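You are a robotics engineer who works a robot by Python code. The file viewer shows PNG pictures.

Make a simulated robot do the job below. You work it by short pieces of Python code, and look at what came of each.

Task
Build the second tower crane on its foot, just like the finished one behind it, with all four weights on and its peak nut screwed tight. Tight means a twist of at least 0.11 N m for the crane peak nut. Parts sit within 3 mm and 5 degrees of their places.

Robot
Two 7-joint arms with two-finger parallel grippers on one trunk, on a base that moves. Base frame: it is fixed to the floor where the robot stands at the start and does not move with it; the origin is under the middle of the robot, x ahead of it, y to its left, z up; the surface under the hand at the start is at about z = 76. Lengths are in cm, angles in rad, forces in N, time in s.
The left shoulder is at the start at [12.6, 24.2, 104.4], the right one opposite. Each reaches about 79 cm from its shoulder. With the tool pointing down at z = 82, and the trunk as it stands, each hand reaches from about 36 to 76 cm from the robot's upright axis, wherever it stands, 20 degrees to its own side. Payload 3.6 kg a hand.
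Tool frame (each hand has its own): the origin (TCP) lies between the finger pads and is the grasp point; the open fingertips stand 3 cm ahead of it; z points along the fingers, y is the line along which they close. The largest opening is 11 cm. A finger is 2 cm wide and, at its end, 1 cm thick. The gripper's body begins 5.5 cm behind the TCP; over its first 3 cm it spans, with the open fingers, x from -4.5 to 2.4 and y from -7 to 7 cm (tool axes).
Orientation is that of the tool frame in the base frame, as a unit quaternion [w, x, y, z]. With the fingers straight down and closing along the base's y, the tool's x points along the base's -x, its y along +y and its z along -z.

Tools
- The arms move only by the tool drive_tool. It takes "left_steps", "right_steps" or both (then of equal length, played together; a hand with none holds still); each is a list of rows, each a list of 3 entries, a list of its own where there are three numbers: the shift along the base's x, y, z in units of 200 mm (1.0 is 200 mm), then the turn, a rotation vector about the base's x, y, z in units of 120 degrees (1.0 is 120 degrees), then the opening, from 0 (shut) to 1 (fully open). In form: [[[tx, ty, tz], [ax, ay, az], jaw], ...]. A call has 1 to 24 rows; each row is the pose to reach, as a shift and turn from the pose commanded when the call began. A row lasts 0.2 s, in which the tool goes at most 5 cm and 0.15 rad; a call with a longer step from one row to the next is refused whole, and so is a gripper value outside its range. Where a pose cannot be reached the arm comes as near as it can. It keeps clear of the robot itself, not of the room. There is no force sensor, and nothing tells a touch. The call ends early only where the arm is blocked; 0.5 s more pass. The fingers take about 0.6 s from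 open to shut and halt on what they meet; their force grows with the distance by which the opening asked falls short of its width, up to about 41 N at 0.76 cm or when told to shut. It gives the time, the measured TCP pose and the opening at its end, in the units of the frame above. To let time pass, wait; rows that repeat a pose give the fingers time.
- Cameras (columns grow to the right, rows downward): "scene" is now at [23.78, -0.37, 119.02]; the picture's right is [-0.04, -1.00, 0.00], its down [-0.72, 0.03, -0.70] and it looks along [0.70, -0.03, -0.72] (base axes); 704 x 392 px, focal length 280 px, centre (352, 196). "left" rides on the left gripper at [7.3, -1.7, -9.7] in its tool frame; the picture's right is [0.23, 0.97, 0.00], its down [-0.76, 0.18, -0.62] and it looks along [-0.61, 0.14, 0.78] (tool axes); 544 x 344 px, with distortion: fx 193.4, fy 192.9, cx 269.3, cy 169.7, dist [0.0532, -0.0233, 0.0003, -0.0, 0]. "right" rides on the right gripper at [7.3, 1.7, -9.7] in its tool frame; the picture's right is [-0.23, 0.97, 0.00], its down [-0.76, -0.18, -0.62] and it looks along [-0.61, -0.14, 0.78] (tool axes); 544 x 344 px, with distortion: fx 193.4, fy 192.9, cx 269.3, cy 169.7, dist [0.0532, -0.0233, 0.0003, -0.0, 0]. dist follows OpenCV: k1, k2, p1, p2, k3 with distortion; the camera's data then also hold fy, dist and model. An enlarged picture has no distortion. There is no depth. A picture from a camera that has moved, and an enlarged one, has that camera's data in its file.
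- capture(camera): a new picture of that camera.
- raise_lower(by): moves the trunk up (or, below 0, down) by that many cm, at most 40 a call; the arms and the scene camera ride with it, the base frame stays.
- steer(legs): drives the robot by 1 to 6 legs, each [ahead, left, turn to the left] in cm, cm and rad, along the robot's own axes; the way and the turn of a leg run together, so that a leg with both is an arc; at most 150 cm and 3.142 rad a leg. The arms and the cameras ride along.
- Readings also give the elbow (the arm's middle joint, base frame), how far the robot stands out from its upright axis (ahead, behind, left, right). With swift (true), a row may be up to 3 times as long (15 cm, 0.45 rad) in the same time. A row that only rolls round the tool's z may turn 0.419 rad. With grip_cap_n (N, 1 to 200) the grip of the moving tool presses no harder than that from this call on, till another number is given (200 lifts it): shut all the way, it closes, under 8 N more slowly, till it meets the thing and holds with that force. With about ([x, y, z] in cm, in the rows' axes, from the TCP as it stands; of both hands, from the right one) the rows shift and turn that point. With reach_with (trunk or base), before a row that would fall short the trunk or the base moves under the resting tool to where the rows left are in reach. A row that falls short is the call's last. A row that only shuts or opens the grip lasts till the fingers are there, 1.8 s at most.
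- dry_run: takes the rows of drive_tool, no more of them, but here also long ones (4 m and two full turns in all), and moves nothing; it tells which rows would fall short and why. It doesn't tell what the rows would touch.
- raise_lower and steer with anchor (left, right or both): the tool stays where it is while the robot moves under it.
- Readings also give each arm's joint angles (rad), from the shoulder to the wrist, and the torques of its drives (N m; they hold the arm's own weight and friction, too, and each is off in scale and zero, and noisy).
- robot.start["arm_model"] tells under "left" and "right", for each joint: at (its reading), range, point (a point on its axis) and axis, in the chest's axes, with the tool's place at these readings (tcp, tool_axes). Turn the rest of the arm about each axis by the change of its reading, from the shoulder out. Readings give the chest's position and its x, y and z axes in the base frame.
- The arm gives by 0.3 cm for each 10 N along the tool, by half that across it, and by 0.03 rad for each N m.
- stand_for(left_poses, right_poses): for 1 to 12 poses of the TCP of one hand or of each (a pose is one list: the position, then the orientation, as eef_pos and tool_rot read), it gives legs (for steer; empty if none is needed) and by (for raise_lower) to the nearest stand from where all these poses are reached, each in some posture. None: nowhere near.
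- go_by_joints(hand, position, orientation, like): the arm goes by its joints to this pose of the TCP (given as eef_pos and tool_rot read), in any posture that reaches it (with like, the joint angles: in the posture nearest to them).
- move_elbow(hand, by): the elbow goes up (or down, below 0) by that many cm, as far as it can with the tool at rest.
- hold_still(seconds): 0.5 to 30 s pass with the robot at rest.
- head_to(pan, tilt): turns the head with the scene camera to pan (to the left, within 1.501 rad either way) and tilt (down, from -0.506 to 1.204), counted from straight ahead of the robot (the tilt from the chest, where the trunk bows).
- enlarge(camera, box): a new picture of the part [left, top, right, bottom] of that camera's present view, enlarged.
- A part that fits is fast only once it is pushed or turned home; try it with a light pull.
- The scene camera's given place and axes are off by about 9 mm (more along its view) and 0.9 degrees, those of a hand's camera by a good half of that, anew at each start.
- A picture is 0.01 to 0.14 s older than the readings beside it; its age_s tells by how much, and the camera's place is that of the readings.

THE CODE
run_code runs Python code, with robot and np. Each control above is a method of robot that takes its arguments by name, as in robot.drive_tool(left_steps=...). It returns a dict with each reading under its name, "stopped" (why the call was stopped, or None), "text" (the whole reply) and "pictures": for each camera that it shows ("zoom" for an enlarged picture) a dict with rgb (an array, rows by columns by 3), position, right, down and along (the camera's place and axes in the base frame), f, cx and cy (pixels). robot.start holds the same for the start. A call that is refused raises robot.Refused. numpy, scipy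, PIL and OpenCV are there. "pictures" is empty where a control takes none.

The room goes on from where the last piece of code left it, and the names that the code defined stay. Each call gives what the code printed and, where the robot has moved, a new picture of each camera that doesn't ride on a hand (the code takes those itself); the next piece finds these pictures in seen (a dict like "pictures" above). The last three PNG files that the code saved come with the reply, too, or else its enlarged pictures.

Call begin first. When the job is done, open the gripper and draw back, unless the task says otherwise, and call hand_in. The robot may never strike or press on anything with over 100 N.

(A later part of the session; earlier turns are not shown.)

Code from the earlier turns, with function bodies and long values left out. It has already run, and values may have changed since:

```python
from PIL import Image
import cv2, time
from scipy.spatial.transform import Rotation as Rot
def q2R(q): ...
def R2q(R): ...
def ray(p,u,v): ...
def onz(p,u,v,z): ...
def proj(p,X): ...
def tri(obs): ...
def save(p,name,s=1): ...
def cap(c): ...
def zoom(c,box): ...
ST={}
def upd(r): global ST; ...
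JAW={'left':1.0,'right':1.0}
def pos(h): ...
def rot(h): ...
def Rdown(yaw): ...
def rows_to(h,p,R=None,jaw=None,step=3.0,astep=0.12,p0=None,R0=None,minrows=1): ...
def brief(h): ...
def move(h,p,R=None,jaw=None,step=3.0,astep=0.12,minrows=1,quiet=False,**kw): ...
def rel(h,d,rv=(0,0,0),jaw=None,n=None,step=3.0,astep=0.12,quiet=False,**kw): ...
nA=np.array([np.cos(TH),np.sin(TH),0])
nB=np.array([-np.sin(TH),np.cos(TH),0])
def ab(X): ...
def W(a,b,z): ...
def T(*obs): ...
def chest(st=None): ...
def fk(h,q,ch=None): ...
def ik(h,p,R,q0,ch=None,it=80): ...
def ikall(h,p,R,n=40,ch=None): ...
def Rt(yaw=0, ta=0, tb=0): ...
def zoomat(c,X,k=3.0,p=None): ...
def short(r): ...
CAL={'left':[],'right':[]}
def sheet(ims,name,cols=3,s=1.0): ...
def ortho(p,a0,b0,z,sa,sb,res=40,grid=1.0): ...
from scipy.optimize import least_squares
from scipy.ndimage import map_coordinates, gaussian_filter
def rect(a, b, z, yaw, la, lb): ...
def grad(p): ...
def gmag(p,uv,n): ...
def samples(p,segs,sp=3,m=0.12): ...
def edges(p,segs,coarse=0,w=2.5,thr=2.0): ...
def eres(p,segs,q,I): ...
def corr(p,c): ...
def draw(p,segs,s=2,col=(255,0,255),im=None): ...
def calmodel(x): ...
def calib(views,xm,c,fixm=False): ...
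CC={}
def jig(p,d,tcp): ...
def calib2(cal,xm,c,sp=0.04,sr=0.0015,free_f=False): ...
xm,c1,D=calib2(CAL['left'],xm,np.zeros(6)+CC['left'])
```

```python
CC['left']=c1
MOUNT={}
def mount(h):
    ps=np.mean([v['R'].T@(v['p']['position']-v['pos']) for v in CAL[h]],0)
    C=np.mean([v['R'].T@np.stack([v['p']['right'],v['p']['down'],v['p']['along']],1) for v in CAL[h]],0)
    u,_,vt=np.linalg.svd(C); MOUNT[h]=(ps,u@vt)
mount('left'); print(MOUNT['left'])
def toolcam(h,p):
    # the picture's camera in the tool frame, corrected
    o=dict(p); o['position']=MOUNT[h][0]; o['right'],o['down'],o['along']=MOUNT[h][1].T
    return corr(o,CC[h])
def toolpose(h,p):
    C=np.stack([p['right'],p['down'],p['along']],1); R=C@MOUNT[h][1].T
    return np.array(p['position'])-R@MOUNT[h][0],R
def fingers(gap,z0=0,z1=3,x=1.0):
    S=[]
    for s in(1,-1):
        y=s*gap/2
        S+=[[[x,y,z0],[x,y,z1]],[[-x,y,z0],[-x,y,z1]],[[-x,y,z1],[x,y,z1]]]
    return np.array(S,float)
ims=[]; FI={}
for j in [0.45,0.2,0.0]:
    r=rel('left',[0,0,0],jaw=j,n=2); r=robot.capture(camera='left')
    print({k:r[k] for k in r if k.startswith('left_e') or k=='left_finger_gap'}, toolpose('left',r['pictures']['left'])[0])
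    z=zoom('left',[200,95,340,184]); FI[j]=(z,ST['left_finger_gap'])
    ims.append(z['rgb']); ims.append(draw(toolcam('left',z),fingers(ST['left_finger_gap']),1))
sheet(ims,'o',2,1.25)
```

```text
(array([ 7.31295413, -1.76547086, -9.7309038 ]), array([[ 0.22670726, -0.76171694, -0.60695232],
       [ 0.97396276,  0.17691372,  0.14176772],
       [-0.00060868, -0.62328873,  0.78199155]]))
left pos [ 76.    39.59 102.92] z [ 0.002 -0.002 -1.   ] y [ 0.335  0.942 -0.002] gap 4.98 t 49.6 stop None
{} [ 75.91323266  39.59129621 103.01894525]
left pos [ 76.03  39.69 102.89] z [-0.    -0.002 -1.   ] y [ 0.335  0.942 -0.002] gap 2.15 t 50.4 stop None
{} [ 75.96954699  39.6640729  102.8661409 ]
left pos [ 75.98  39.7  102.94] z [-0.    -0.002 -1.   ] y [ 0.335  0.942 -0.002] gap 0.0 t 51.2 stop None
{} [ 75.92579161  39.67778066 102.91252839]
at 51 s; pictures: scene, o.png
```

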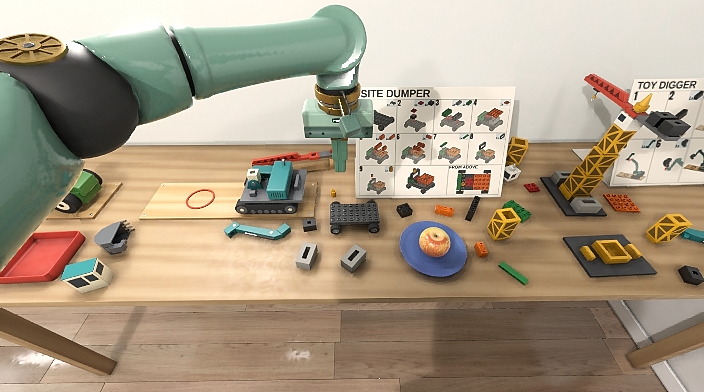

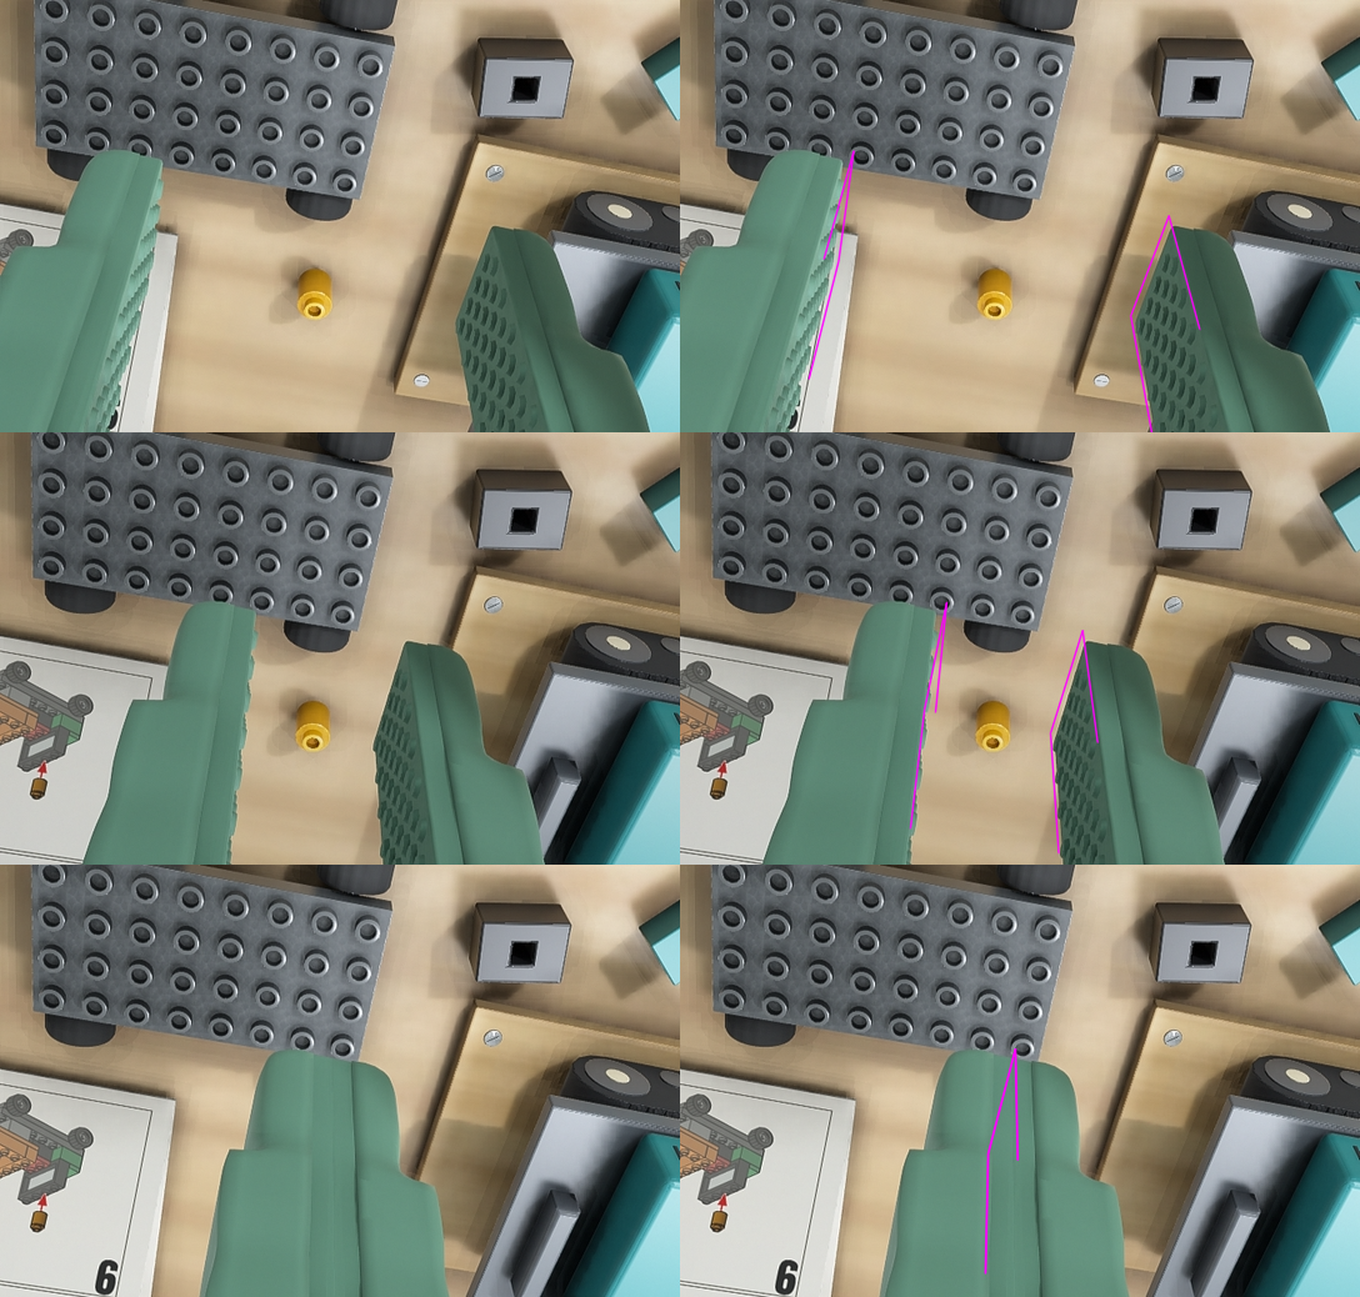

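```python
r=move('left',W(46,90,112),Rt(),jaw=1.0); print(short(r),ST['left_joint angles'])
tg=W(46,36,118)
for m,q,e in ikall('right',tg,Rt())[:6]: print(round(m,2),np.round(q,2),ab(e))
try:
    r=upd(robot.go_by_joints(hand='right',position=list(tg),orientation=R2q(Rt()),like=[2.2,0.6,-1.85,1.6,2.7,-2.0,1.6])); print(r['text'])
except robot.Refused as e: print(e)
```

```text
left pos [ 73.76  69.25 111.96] z [ 0.002 -0.    -1.   ] y [0.335 0.942 0.   ] gap 11.0 t 53.9 stop None
[] [2.231, 0.998, -1.868, 1.848, 2.538, -2.007, 1.489]
0.09 [-1.04  2.31  1.62  1.75  2.77 -2.34  1.84] [ 28.33  14.8  128.28]
0.09 [ 2.6   0.72 -2.22  1.76 -1.51  1.79 -2.91] [ 24.04  17.15 137.71]
0.09 [ 2.49  0.77 -2.06  1.76 -1.64  1.91 -2.91] [ 25.08  16.05 135.42]
0.07 [-0.45  2.48  0.78  1.75  2.79 -1.7   1.25] [ 23.14  18.45 139.68]
0.06 [-0.44  2.5   0.76  1.75  2.8  -1.68  1.23] [ 22.96  18.74 140.07]
0.05 [-0.42  2.51  0.73  1.75  2.81 -1.65  1.2 ] [ 22.76  19.09 140.5 ]
time_s: 60.4
left_eef_pos: [73.8, 69.23, 111.95]
left_tool_rot: [0.0, 0.169, 0.986, 0.002]
left_finger_gap: 11.0
left_joint angles: [2.225, 0.995, -1.869, 1.845, 2.534, -2.004, 1.489]
left_joint torques: [12.29, -3.73, 7.09, -1.89, -0.04, 0.0, -0.04]
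left_elbow: [59.67, 94.18, 128.24]
right_eef_pos: [55.55, 18.26, 118.02]
right_tool_rot: [0.0, 0.173, 0.985, 0.001]
right_finger_gap: 11.0
right_joint angles: [2.347, 0.813, -1.862, 1.763, 2.719, -2.058, 1.6]
right_joint torques: [14.42, -3.81, 6.91, -3.09, 0.11, -0.2, 0.04]
right_elbow: [29.69, 5.66, 132.68]
trunk travel left (down, up): [-31.0, 45.3]
robot x, y, heading: [20.07, 56.45, -0.347]
stands out: [51.4, 30.0, 56.0, 52.2]
chest position: [25.2, 54.95, 119.72]
chest axes: [[0.9314, -0.3366, -0.1385], [0.3399, 0.9405, 0.0], [0.1302, -0.047, 0.9904]]
head pan, tilt: [0.0, 0.799]
at 60 s; pictures: scene
```

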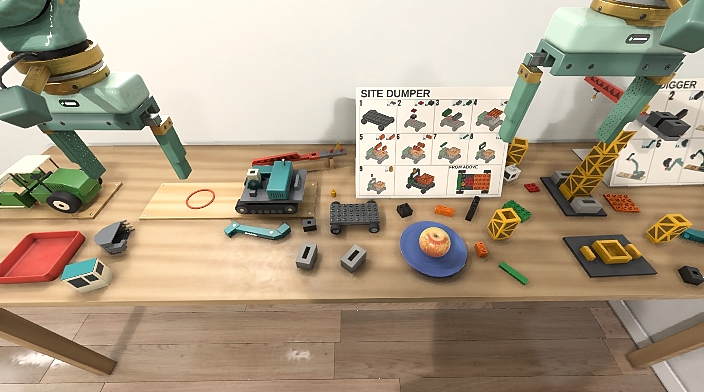

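```python
X0=W(55,64,77)
poses=[(0,0,0,26),(0,0,0,17),(-0.45,0,0,17),(-0.9,0,0,18),(-0.4,0.35,0,18),(0,0.45,0,18),(0.4,0.35,0,18),(0.9,0,0,18),(1.4,0,0,17),(0.5,0,0.4,18),(0,0,0.35,18),(0,-0.15,0.15,18),(-0.2,0.1,-0.2,18),(0,0,0,13),(0,0,0,22)]
for y,ta,tb,d in poses:
    R=Rt(y,ta,tb); r=move('right',X0-d*R[:,2],R,quiet=True)
    if short(r): print(y,ta,tb,short(r))
    upd(robot.hold_still(seconds=0.5))
    p=cap('right'); z=zoomat('right',X0,2.2,p)
    CAL['right'].append(dict(p=p,z=z,pos=pos('right'),R=rot('right'),q=ST['right_joint angles']))
mount('right'); print(MOUNT['right'])
for v in CAL['right']: grad(v['z'])
_,c0=calib([c['z'] for c in CAL['right']],xm,np.zeros(6),fixm=True)
xr,c2,D=calib2(CAL['right'],xm,c0); CC['right']=c2
sheet([draw(corr(CAL['right'][i]['z'],CC['right']),np.concatenate(calmodel(xm)),1.25) for i in [0,3,7,9]],'o',2)
```

```text
(array([ 7.2616684 ,  1.62599151, -9.65606858]), array([[-0.22719016, -0.76143127, -0.60713018],
       [ 0.9738504 , -0.17753097, -0.14176793],
       [ 0.00016212, -0.62346225,  0.78185344]]))
4810 0.784 [-0.6446  0.656  -0.8577  0.0133  0.0196  0.0059]
5279 0.795 [-0.6228  0.6185 -0.8591  0.0126  0.0189  0.0059]
4646 0.625 [-0.6845  0.7777 -0.8182  0.0181  0.0204  0.0067]
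[53.145 71.497 -0.213 52.493 60.395 -0.658 78.882  5.57   3.37   3.289  1.087 62.69  72.01  78.268  0.222  2.289  3.259  0.927]
[np.float64(0.35), np.float64(0.38), np.float64(0.83), np.float64(0.47), np.float64(0.82), np.float64(0.61), np.float64(0.79), np.float64(0.96), np.float64(0.38), np.float64(1.23), np.float64(0.4), np.float64(0.75), np.float64(0.64), np.float64(0.8), np.float64(0.33)]
c [-0.2971  0.2519 -0.5943  0.0052  0.0083  0.0022] sd [0.0409 0.0686 0.1183 0.0011 0.0019 0.0019 0.0001] f -0.0 px 0.16
[53.23  71.439 -0.215 52.573 60.411 -0.658 78.647  5.527  3.352  3.259  1.066 62.715 71.918 78.068  0.211  2.323  3.26   0.879]
D rms [0.0351 0.0371 0.0712 0.001  0.0008 0.0006]
at 90 s; pictures: scene, o.png
```

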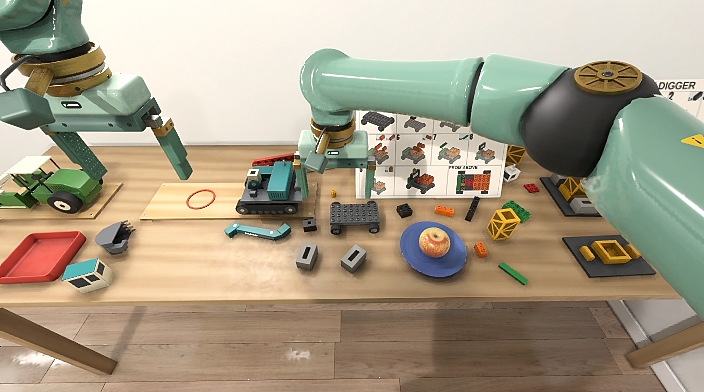

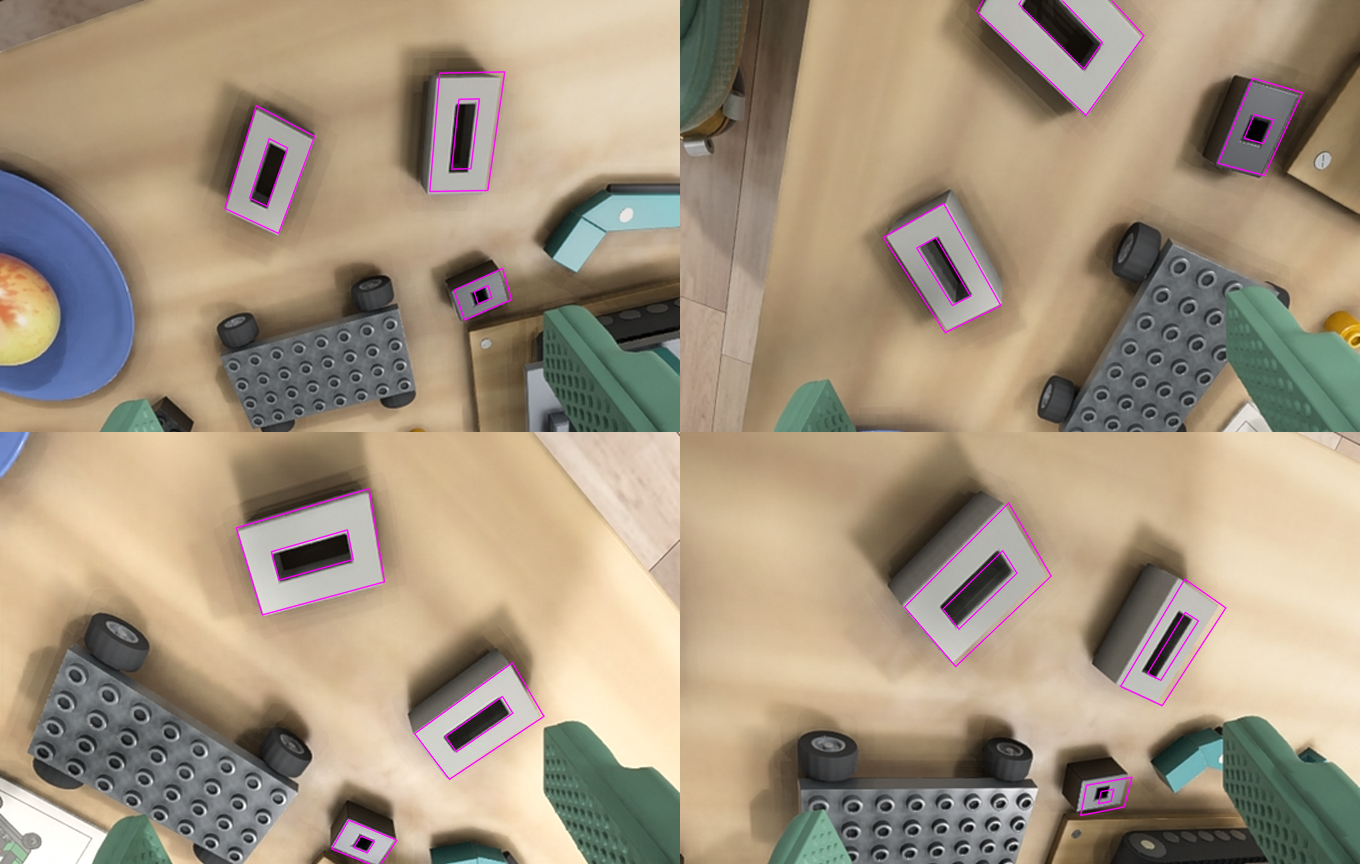

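```python
def hz(h,X,k=3.0):
    p=cap(h); z=zoomat(h,X,k,corr(p,CC[h])); o=corr(z,CC[h]); o['raw']=z; o['hand']=h; o['wide']=p; return o
def fit(views,model,x0,free,coarse=(8,3,0),prior=None,verbose=True,thr=2.0):
    # model(x, view) -> segments; views are corrected pictures
    x=np.array(x0,float); free=list(free)
    for co in coarse:
        obs=[(v,*edges(v,model(x,v),co,3 if co else 2,thr)) for v in views]
        def f(y):
            xx=x.copy(); xx[free]=y
            r=np.concatenate([eres(v,model(xx,v),q,I) for v,q,I in obs])
            return r if prior is None else np.r_[r,(y-np.array(x0,float)[free])/np.array(prior)]
        s=least_squares(f,x[free],loss='cauchy',f_scale=1.0 if co else 0.6,x_scale='jac'); x[free]=s.x
    if verbose: print('fit',np.round(x,3),'n',len(s.fun),'med',np.median(np.abs(s.fun)).round(2))
    return x
def gw(x,v=None): return np.concatenate([rect(x[0],x[1],x[2],x[3],5.55,3.36),rect(x[0],x[1],x[2],x[3],3.27,1.07)])
def goto(h,p,R,jaw=None,tol=0.07,step=3.0,quiet=False,**kw):
    r=move(h,p,R,jaw,step=step,quiet=True,**kw)
    if short(r) or r['stopped']: print('!!',short(r),r['stopped']); brief(h); return r
    for i in range(3):
        if np.linalg.norm(pos(h)-p)<tol*1.6 and np.linalg.norm(Rot.from_matrix(rot(h)@R.T).as_rotvec())<0.006: break
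        r=move(h,p,R,quiet=True,minrows=2)
    if not quiet: print(h,'at',ab(pos(h)),'err',ab(pos(h)-p),np.round(Rot.from_matrix(rot(h)@R.T).as_rotvec(),3),'gap',ST[h+'_finger_gap'])
    return r
g2=np.array([52.57,60.41,78.65,-0.658])
R=Rt(np.pi/2+g2[3])
goto('right',W(g2[0],g2[1],87),R,jaw=0.68)
v=hz('right',W(*g2[:3]),3.5); g2=fit([v],gw,g2,[0,1,2,3])
def box(a,b,z0,z1,yaw,la,lb):
    t=rect(a,b,z1,yaw,la,lb); bt=rect(a,b,z0,yaw,la,lb); return np.concatenate([t,bt,np.stack([t[:,0],bt[:,0]],1)])
Image.fromarray(draw(v,box(g2[0],g2[1],76,g2[2],g2[3],5.55,3.36),2)).save('o.png')
for i in range(4):
    r=upd(robot.hold_still(seconds=0.5)); print(r['right_eef_pos'],r['right_joint torques'])
```

```text
right at [52.64 60.3  87.08] err [ 0.07 -0.11  0.08] [-0.001  0.002 -0.002] gap 7.49
fit [52.7   60.501 78.428 -0.657] n 203 med 0.53
[69.93, 38.94, 87.08] [18.5, -2.29, 6.67, -0.8, 0.07, -0.17, 0.04]
[69.93, 38.94, 87.08] [18.44, -2.39, 6.62, -0.5, 0.11, -0.15, -0.01]
[69.93, 38.95, 87.08] [18.41, -2.1, 6.66, -0.45, 0.04, -0.16, 0.02]
[69.93, 38.95, 87.08] [18.26, -2.11, 6.45, -0.49, 0.03, -0.12, -0.03]
at 96 s; pictures: scene, o.png
```

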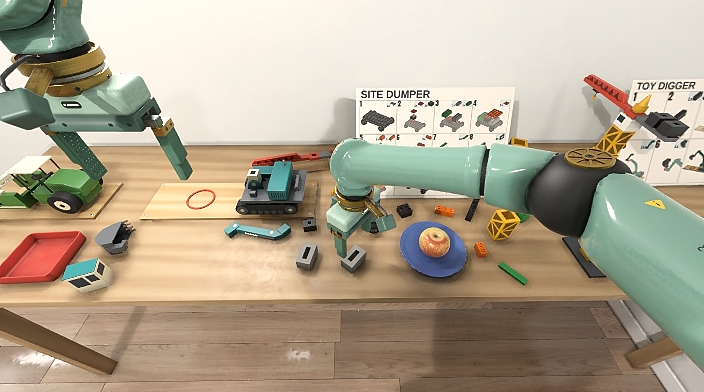

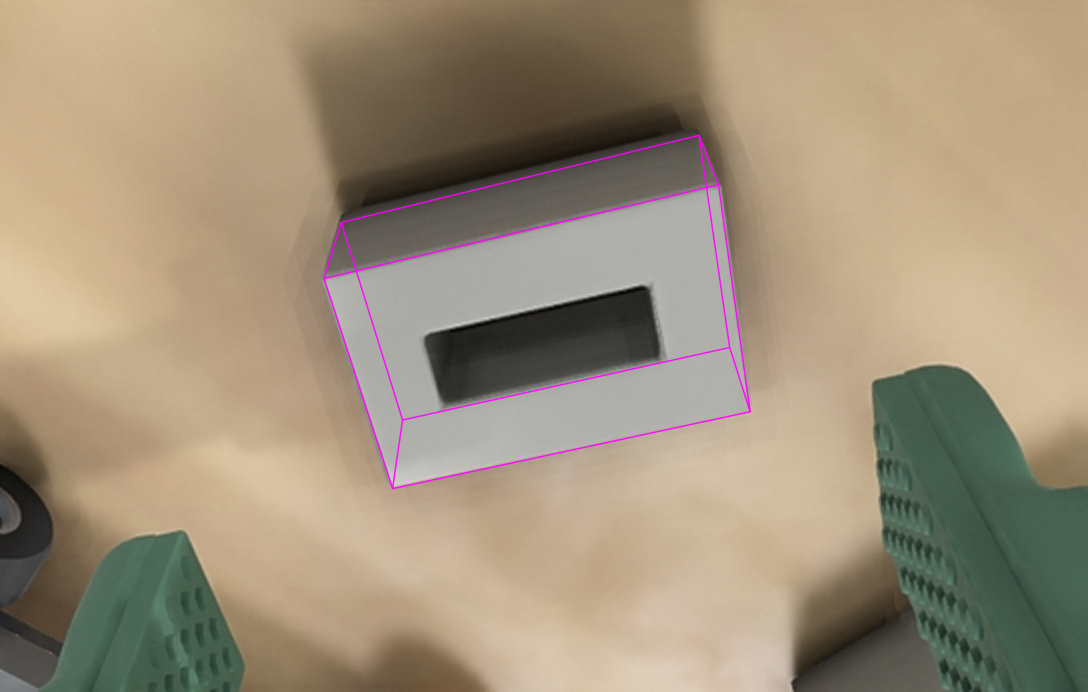

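```python
R=Rt(np.pi/2+g2[3])
goto('right',W(52.63,60.45,79.9),R,step=1.5)
r=rel('right',[0,0,0],jaw=0.0,n=3,grip_cap_n=25)
r=rel('right',[0,0,6],step=1.0)
def Wt(a,b,z): return np.array([a,b,z],float)
def trect(x,y,z,yaw,lx,ly,rx=0,ry=0):
    Rm=Rot.from_euler('zyx',[yaw,ry,rx]).as_matrix(); C=np.array([x,y,z]); u=Rm[:,0]; v=Rm[:,1]
    k=[C+u*lx/2+v*ly/2,C-u*lx/2+v*ly/2,C-u*lx/2-v*ly/2,C+u*lx/2-v*ly/2]
    return np.array([[k[i],k[(i+1)%4]] for i in range(4)])
def hin(h,X,k=3.5):
    p=cap(h); z=zoomat(h,X,k,toolcam(h,p)); o=toolcam(h,z); o['raw']=z; return o
vi=hin('right',[0,0,2])
Image.fromarray(draw(vi,np.concatenate([trect(0,0,1.2,0,3.3,5.5),trect(0,0,1.2,0,1.0,3.2),trect(0,0,3.9,0,3.3,5.5),fingers(ST['right_finger_gap'])]),2)).save('o.png')
```

```text
right at [52.6  60.4  79.92] err [-0.03 -0.05  0.02] [-0.002 -0.001  0.001] gap 7.49
right pos [70.09 39.09 80.08] z [-0.008 -0.    -1.   ] y [-0.538  0.843  0.004] gap 0.02 t 102.5 stop None
right pos [70.08 39.24 85.99] z [-0.006 -0.002 -1.   ] y [-0.539  0.842  0.002] gap 0.02 t 104.1 stop None
at 104 s; pictures: scene, o.png
```

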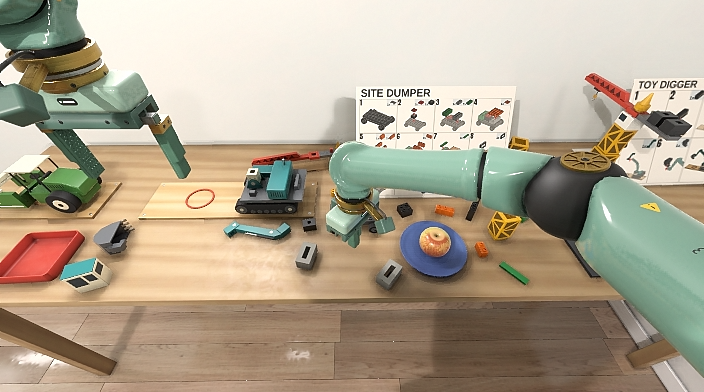

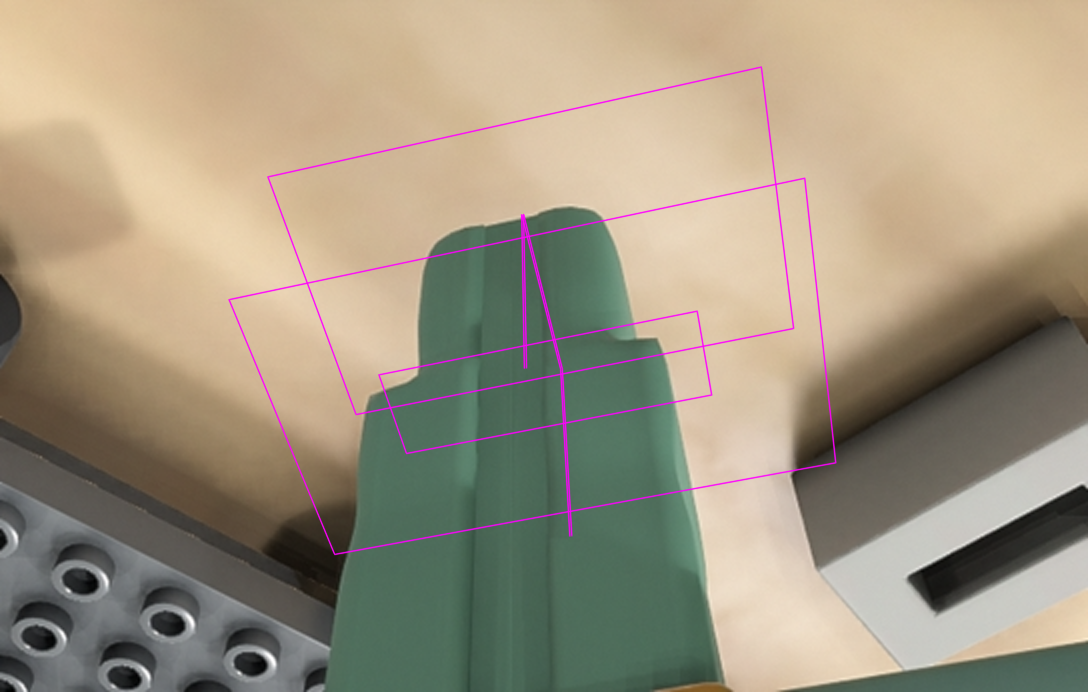

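```python
r=rel('right',[0,0,6],jaw=0.68)
z=zoom('scene',[330,210,480,300]); save(z,'a',1.5)
print(ab(onz(seen['scene'],389,270,78.7)))
goto('right',W(50,54,94),Rt(np.pi/2-0.657))
v=hz('right',W(48,51,78),2.0); 
Image.fromarray(ortho(v,51,50,78.7,18,24,36)).save('o.png')
```

```text
right pos [70.11 39.31 91.95] z [-0.004 -0.001 -1.   ] y [-0.539  0.842  0.001] gap 7.41 t 105.0 stop None
[47.85 51.94 78.7 ]
right at [50.15 53.9  93.82] err [ 0.15 -0.1  -0.18] [0.    0.    0.001] gap 7.41
at 108 s; pictures: scene, a.png, o.png
```

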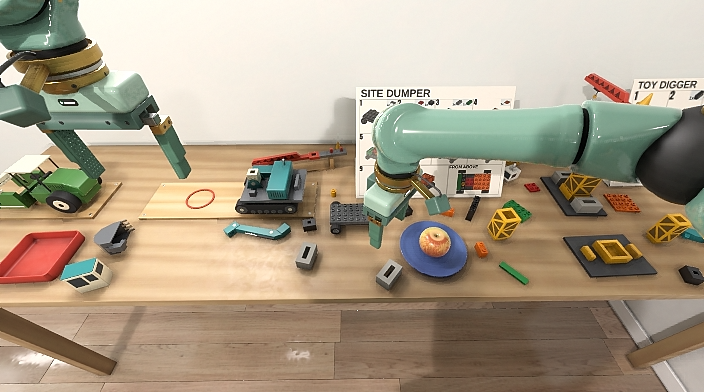

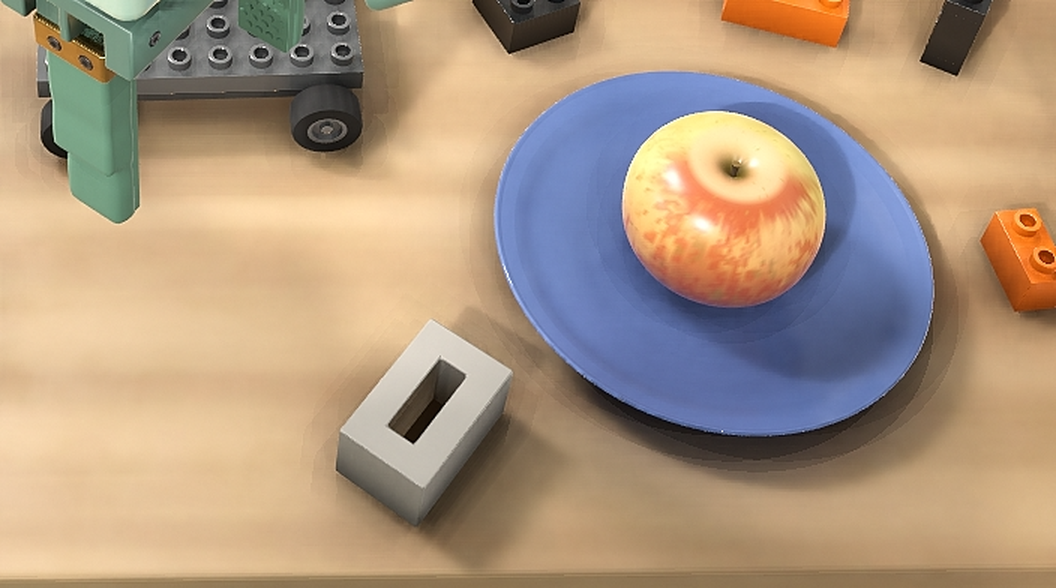

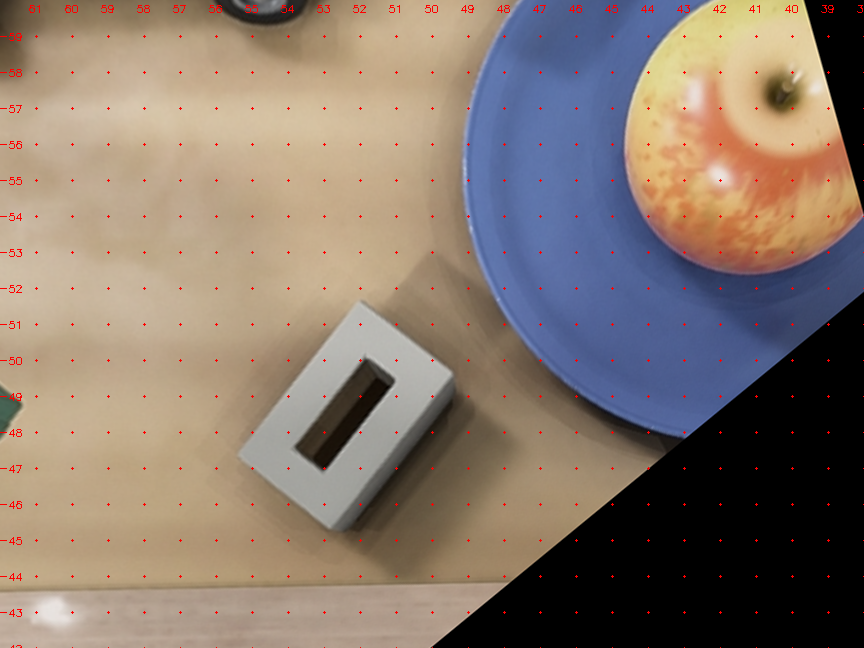

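```python
g2=fit([v],gw,[48.5,52.4,78.65,-0.67],[0,1,3])
R=Rt(g2[3])
goto('right',W(g2[0],g2[1],88),R,jaw=0.5)
v=hz('right',W(*g2[:3]),3.5); g2=fit([v],gw,g2,[0,1,3])
goto('right',W(g2[0],g2[1],79.7),Rt(g2[3]),step=1.5)
def look(h,X=(0,0,2),k=2.2):
    return hin(h,X,k)
v1=look('right')
def squeeze(h,to,n=8,cap_=None):
    j0=JAW[h]; rows=[[[0,0,0],[0,0,0],float(j0+(to/11-j0)*(i+1)/n)] for i in range(n)]
    kw={} if cap_ is None else {'grip_cap_n':cap_}
    r=upd(robot.drive_tool(**{h+'_steps':rows},**kw)); JAW[h]=to/11; brief(h); return r
squeeze('right',3.9,4)
v2=look('right')
sheet([v1['rgb'],v2['rgb']],'o',2,1.25)
```

```text
fit [48.496 52.427 78.65  -0.667] n 147 med 0.1
right at [48.57 52.5  88.03] err [0.07 0.07 0.03] [-0.003  0.002  0.001] gap 5.49
fit [48.36  52.43  78.65  -0.668] n 201 med 0.33
right at [48.34 52.39 79.68] err [-0.02 -0.04 -0.02] [ 0.002 -0.005  0.   ] gap 5.49
right pos [63.2  33.   79.66] z [ 0.006  0.003 -1.   ] y [0.848 0.53  0.007] gap 3.89 t 114.9 stop None
at 115 s; pictures: scene, o.png
```

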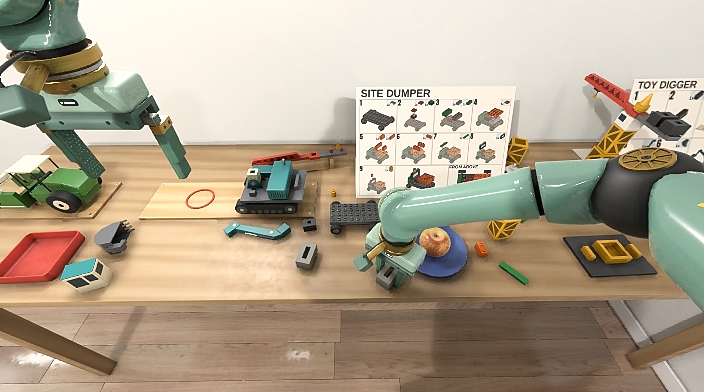

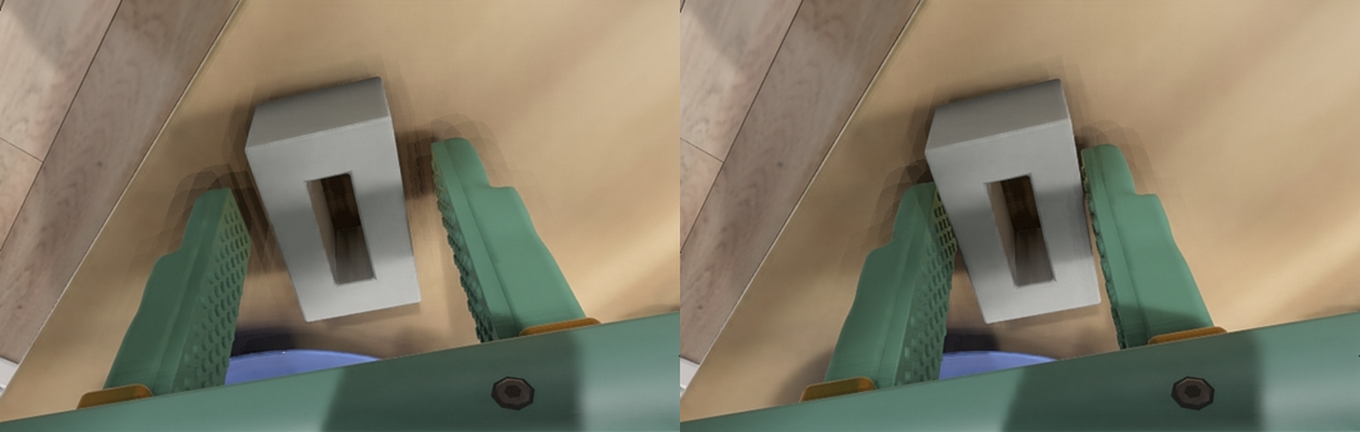

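```python
squeeze('right',3.0,5)
v1=look('right')
if ST['right_finger_gap']>3.1:
    rel('right',[0,0,3],step=0.7)
v2=look('right')
sheet([v1['rgb'],v2['rgb']],'o',2,1.25)
print(ST['right_joint torques'])
```

```text
right pos [63.03 32.95 79.75] z [ 0.004  0.003 -1.   ] y [0.848 0.53  0.004] gap 3.33 t 116.6 stop None
right pos [63.21 32.92 82.67] z [ 0.002  0.003 -1.   ] y [0.848 0.53  0.003] gap 3.33 t 118.0 stop None
[18.09, -1.69, 7.39, -1.25, 0.13, -0.18, -0.01]
at 118 s; pictures: scene, o.png
```

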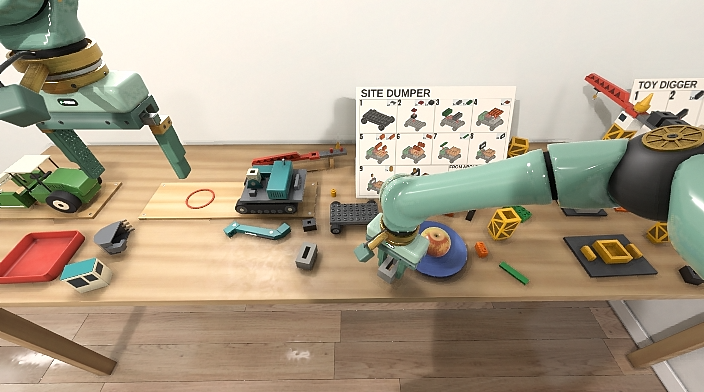

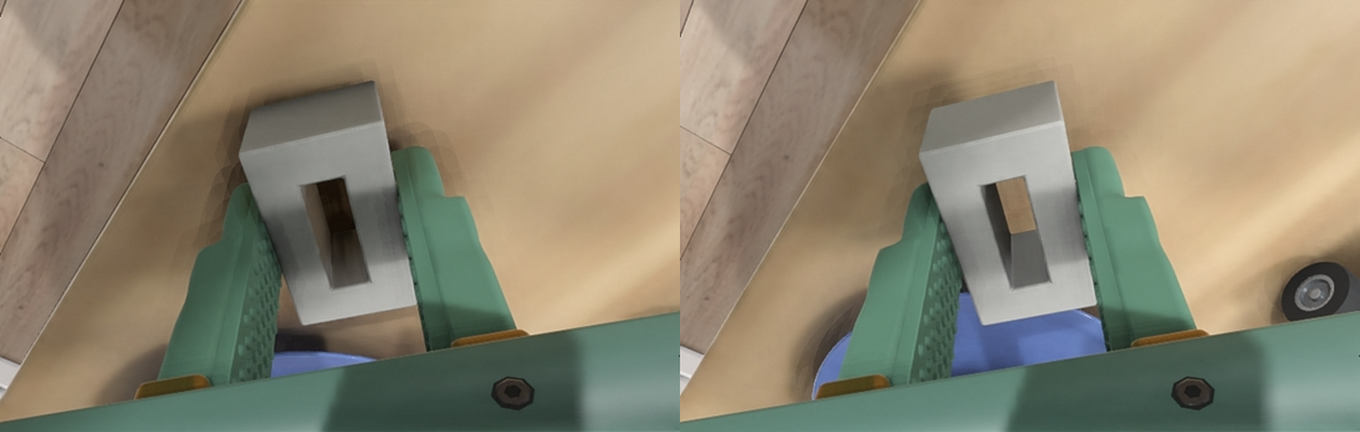

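```python
vi=hin('right',[0,0,2],4)
def gwi(x,v=None):
    t=trect(x[0],x[1],x[2],x[3],x[6],x[7],x[4],x[5]); s=trect(x[0],x[1],x[2],x[3],x[8],x[9],x[4],x[5])
    n=Rot.from_euler('zyx',[x[3],x[5],x[4]]).as_matrix()[:,2]
    b=t+n*x[10]
    return np.concatenate([t,s,b[3:4],[[t[0,0],b[0,0]],[t[3,0],b[3,0]]]])
x=fit([vi],gwi,[0,0,1.0,0,0,0,5.6,3.4,3.3,1.1,2.8],[0,1,2,3,6,8,9,10],coarse=(10,3,0,0))
Image.fromarray(draw(vi,gwi(x),2)).save('o.png')
goto('right',W(52.5,60,82.7),Rt(0),step=2)
goto('right',W(52.5,60,79.72),Rt(0),step=0.7)
squeeze('right',5.5,4)
rel('right',[0,0,7],step=2)
goto('right',W(52.5,60,87),Rt(np.pi/2),jaw=0.68)
v=hz('right',W(52.5,60,78.7),3.5); g2=fit([v],gw,[52.5,60,78.7,0],[0,1,3])
```

```text
fit [-0.095 -0.145  1.124 -0.004  0.     0.     5.646  3.4    3.312  1.07   2.486] n 154 med 0.18
right at [52.6  59.99 82.67] err [ 0.1  -0.01 -0.03] [0.    0.    0.005] gap 3.33
right at [52.45 60.02 79.6 ] err [-0.05  0.02 -0.12] [0.    0.002 0.005] gap 3.33
right pos [69.75 38.66 79.64] z [-0.004  0.001 -1.   ] y [ 0.333  0.943 -0.001] gap 5.53 t 126.7 stop None
right pos [69.98 38.65 86.59] z [-0.004  0.001 -1.   ] y [ 0.333  0.943 -0.001] gap 5.53 t 128.1 stop None
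right at [52.51 60.   86.99] err [ 0.01 -0.   -0.01] [ 0.004 -0.002 -0.   ] gap 7.43
fit [52.594 60.022 78.7    0.006] n 172 med 0.28
at 133 s; pictures: scene, o.png
```

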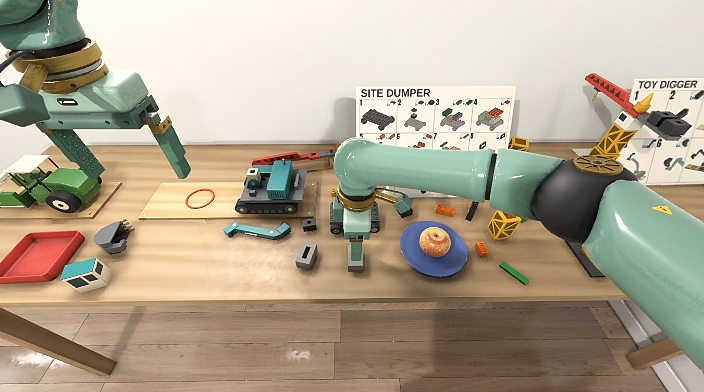

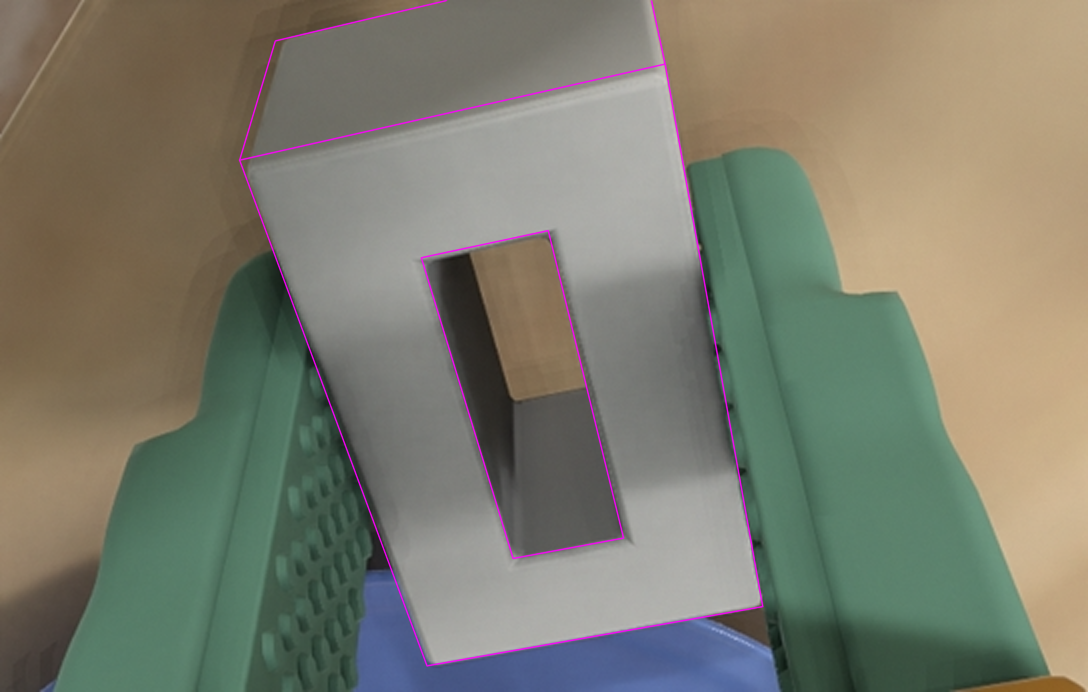

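```python
goto('right',W(g2[0],g2[1],79.5),Rt(np.pi/2+g2[3]),step=1.5)
v0=look('right')
squeeze('right',6.1,4); v1=look('right')
squeeze('right',5.35,5); v2=look('right')
sheet([v0['rgb'],v1['rgb'],v2['rgb']],'o',2,1.25)
```

```text
right at [52.56 59.9  79.62] err [-0.04 -0.12  0.12] [ 0.003 -0.005  0.002] gap 7.43
right pos [69.74 38.64 79.57] z [-0.003  0.008 -1.   ] y [-0.944  0.33   0.005] gap 6.11 t 136.8 stop None
right pos [69.72 38.67 79.57] z [ 0.005  0.003 -1.   ] y [-0.943  0.332 -0.003] gap 5.59 t 138.3 stop None
at 138 s; pictures: scene, o.png
```

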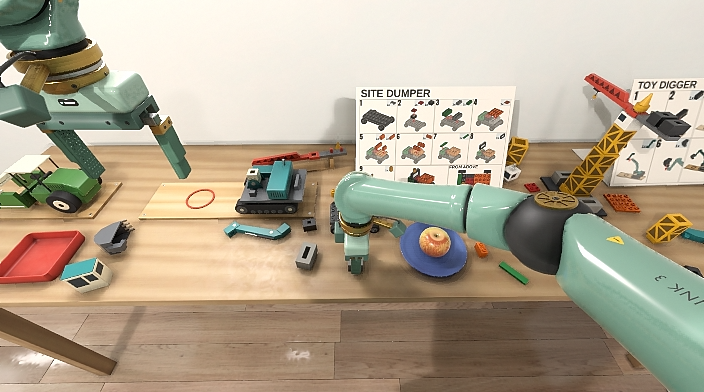

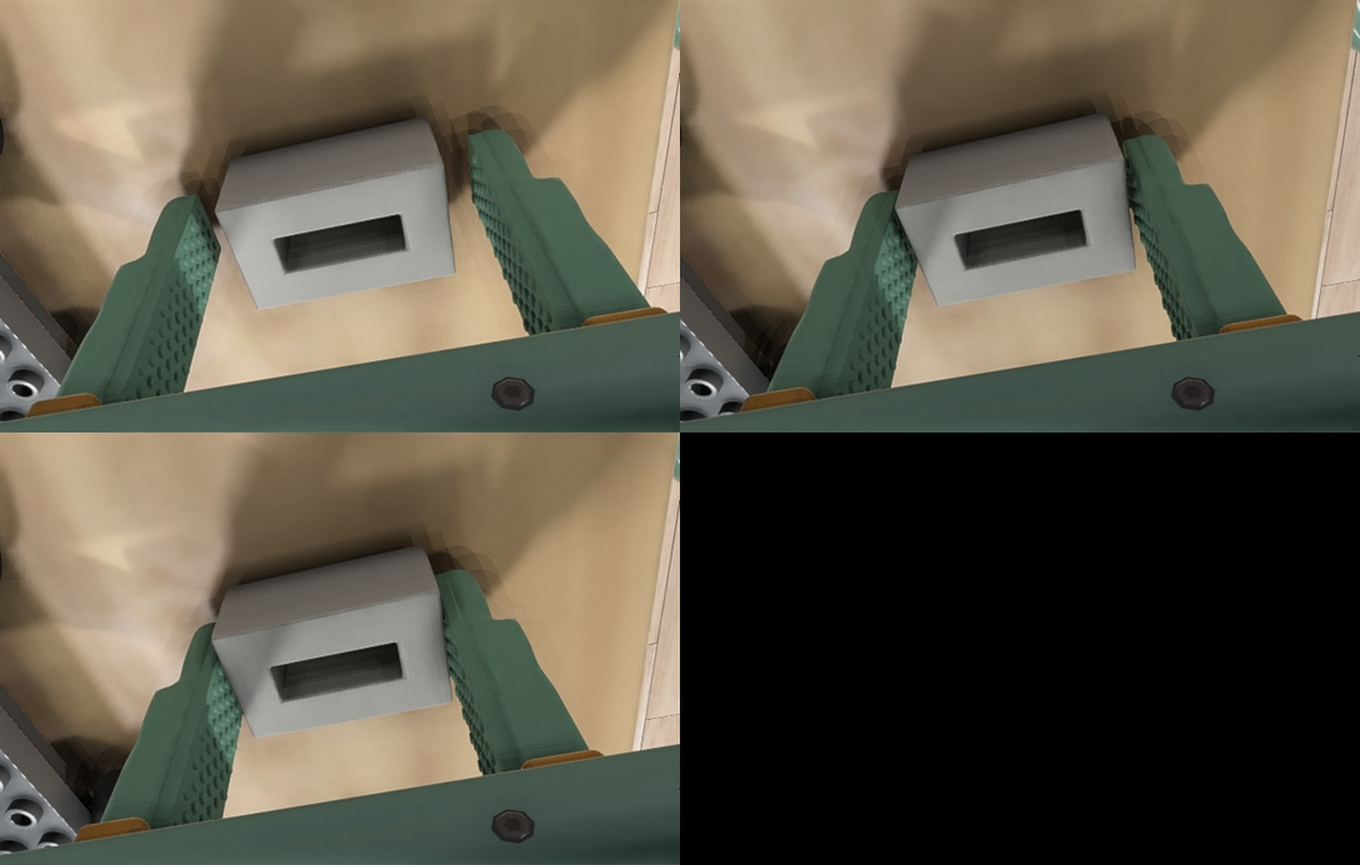

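```python
squeeze('right',5.15,3)
rel('right',[0,0,5],step=1.0)
goto('right',W(46,40,100),Rt(np.pi/2))
vi=hin('right',[0,0,2],3.5)
IH={}
IH['right']=fit([vi],gwi,[0,-0.1,0.9,0,0,0,3.4,5.6,1.07,3.3,2.55],[0,1,2,3,10],coarse=(14,3,0,0))
a1=draw(vi,gwi(IH['right']),1.25)
def gw(x,v=None): return np.concatenate([rect(x[0],x[1],x[2],x[3],5.6,3.4),rect(x[0],x[1],x[2],x[3],3.3,1.07)])
g1=np.array([53.15,71.5,78.7,-0.213])
goto('left',W(g1[0],g1[1],95),Rt(-np.pi/2+g1[3]),jaw=0.68)
goto('left',W(g1[0],g1[1],87),Rt(-np.pi/2+g1[3]),jaw=0.68)
v=hz('left',W(*g1[:3]),3.5); g1=fit([v],gw,g1,[0,1,2,3])
sheet([a1,draw(v,gw(g1),1.25)],'o',2)
```

```text
right pos [69.82 38.8  79.63] z [ 0.002  0.004 -1.   ] y [-0.943  0.332 -0.001] gap 5.61 t 139.1 stop None
right pos [69.69 38.68 84.62] z [-0.001  0.004 -1.   ] y [-0.943  0.332  0.002] gap 5.61 t 140.7 stop None
right at [46.02 40.03 99.9 ] err [ 0.02  0.03 -0.1 ] [ 0.002 -0.003 -0.003] gap 5.61
fit [-0.157 -0.17   1.077 -0.003  0.     0.     3.4    5.6    1.07   3.3    2.688] n 177 med 0.22
left at [53.09 71.46 94.96] err [-0.06 -0.04 -0.04] [ 0.003  0.004 -0.001] gap 7.5
left at [53.12 71.5  87.08] err [-0.03 -0.    0.08] [ 0.001 -0.002  0.007] gap 7.5
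fit [53.462 71.281 78.938 -0.216] n 150 med 0.15
at 150 s; pictures: scene, o.png
```

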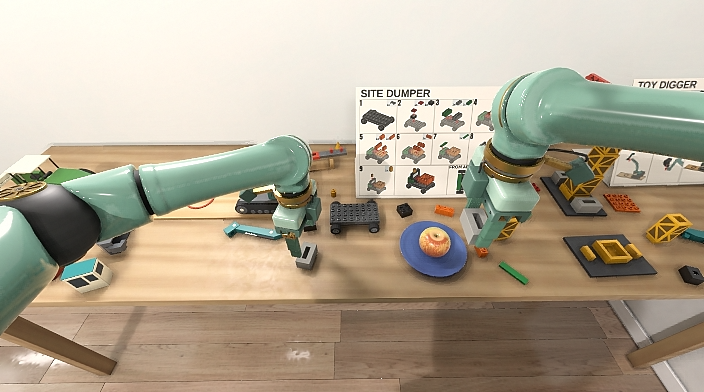

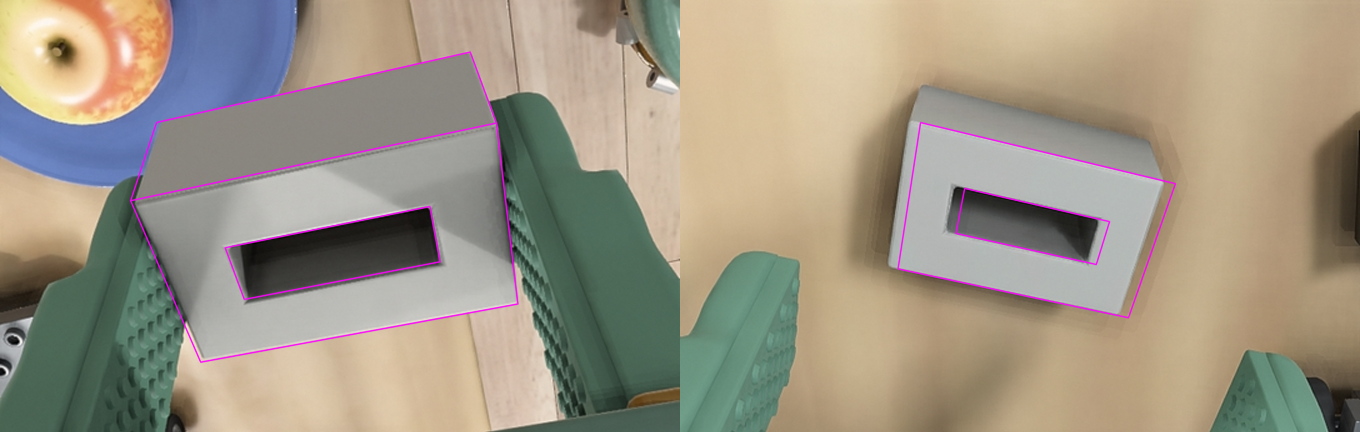

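```python
def fit(views,model,x0,free,coarse=(8,3,0),prior=None,verbose=True,thr=2.0,ws=None):
    x=np.array(x0,float); free=list(free)
    for k,co in enumerate(coarse):
        obs=[(v,*edges(v,model(x,v),co,(ws[k] if ws else (4 if co else 2.5)),thr)) for v in views]
        def f(y):
            xx=x.copy(); xx[free]=y
            r=np.concatenate([eres(v,model(xx,v),q,I) for v,q,I in obs])
            return r if prior is None else np.r_[r,(y-np.array(x0,float)[free])/np.array(prior)]
        s=least_squares(f,x[free],loss='soft_l1' if co else 'cauchy',f_scale=1.0 if co else 0.7,x_scale='jac'); x[free]=s.x
    if verbose: print('fit',np.round(x,3),'n',len(s.fun),'med',np.median(np.abs(s.fun)).round(2))
    return x
g1=fit([v],gw,[53.15,71.5,78.8,-0.213],[0,1,2,3],coarse=(3,1,0))
a1=draw(v,gw(g1),1.25)
if np.linalg.norm(g1[:2]-[53.15,71.5])<0.25:
    goto('left',W(g1[0],g1[1],79.6),Rt(-np.pi/2+g1[3]),step=1.5)
    squeeze('left',6.1,4); squeeze('left',5.2,6,25)
v2=look('left')
sheet([a1,cv2.resize(v2['rgb'],None,fx=1.25,fy=1.25)],'o',2)
```

```text
fit [53.222 71.327 78.921 -0.216] n 203 med 0.15
left at [53.22 71.58 79.51] err [-0.    0.25 -0.09] [-0.001  0.002  0.001] gap 7.5
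left pos [74.1  49.26 79.51] z [ 0.004 -0.003 -1.   ] y [ 0.845 -0.535  0.004] gap 6.09 t 154.2 stop None
left pos [74.09 49.25 79.55] z [ 0.003 -0.001 -1.   ] y [ 0.845 -0.535  0.003] gap 5.57 t 155.8 stop None
at 156 s; pictures: scene, o.png
```

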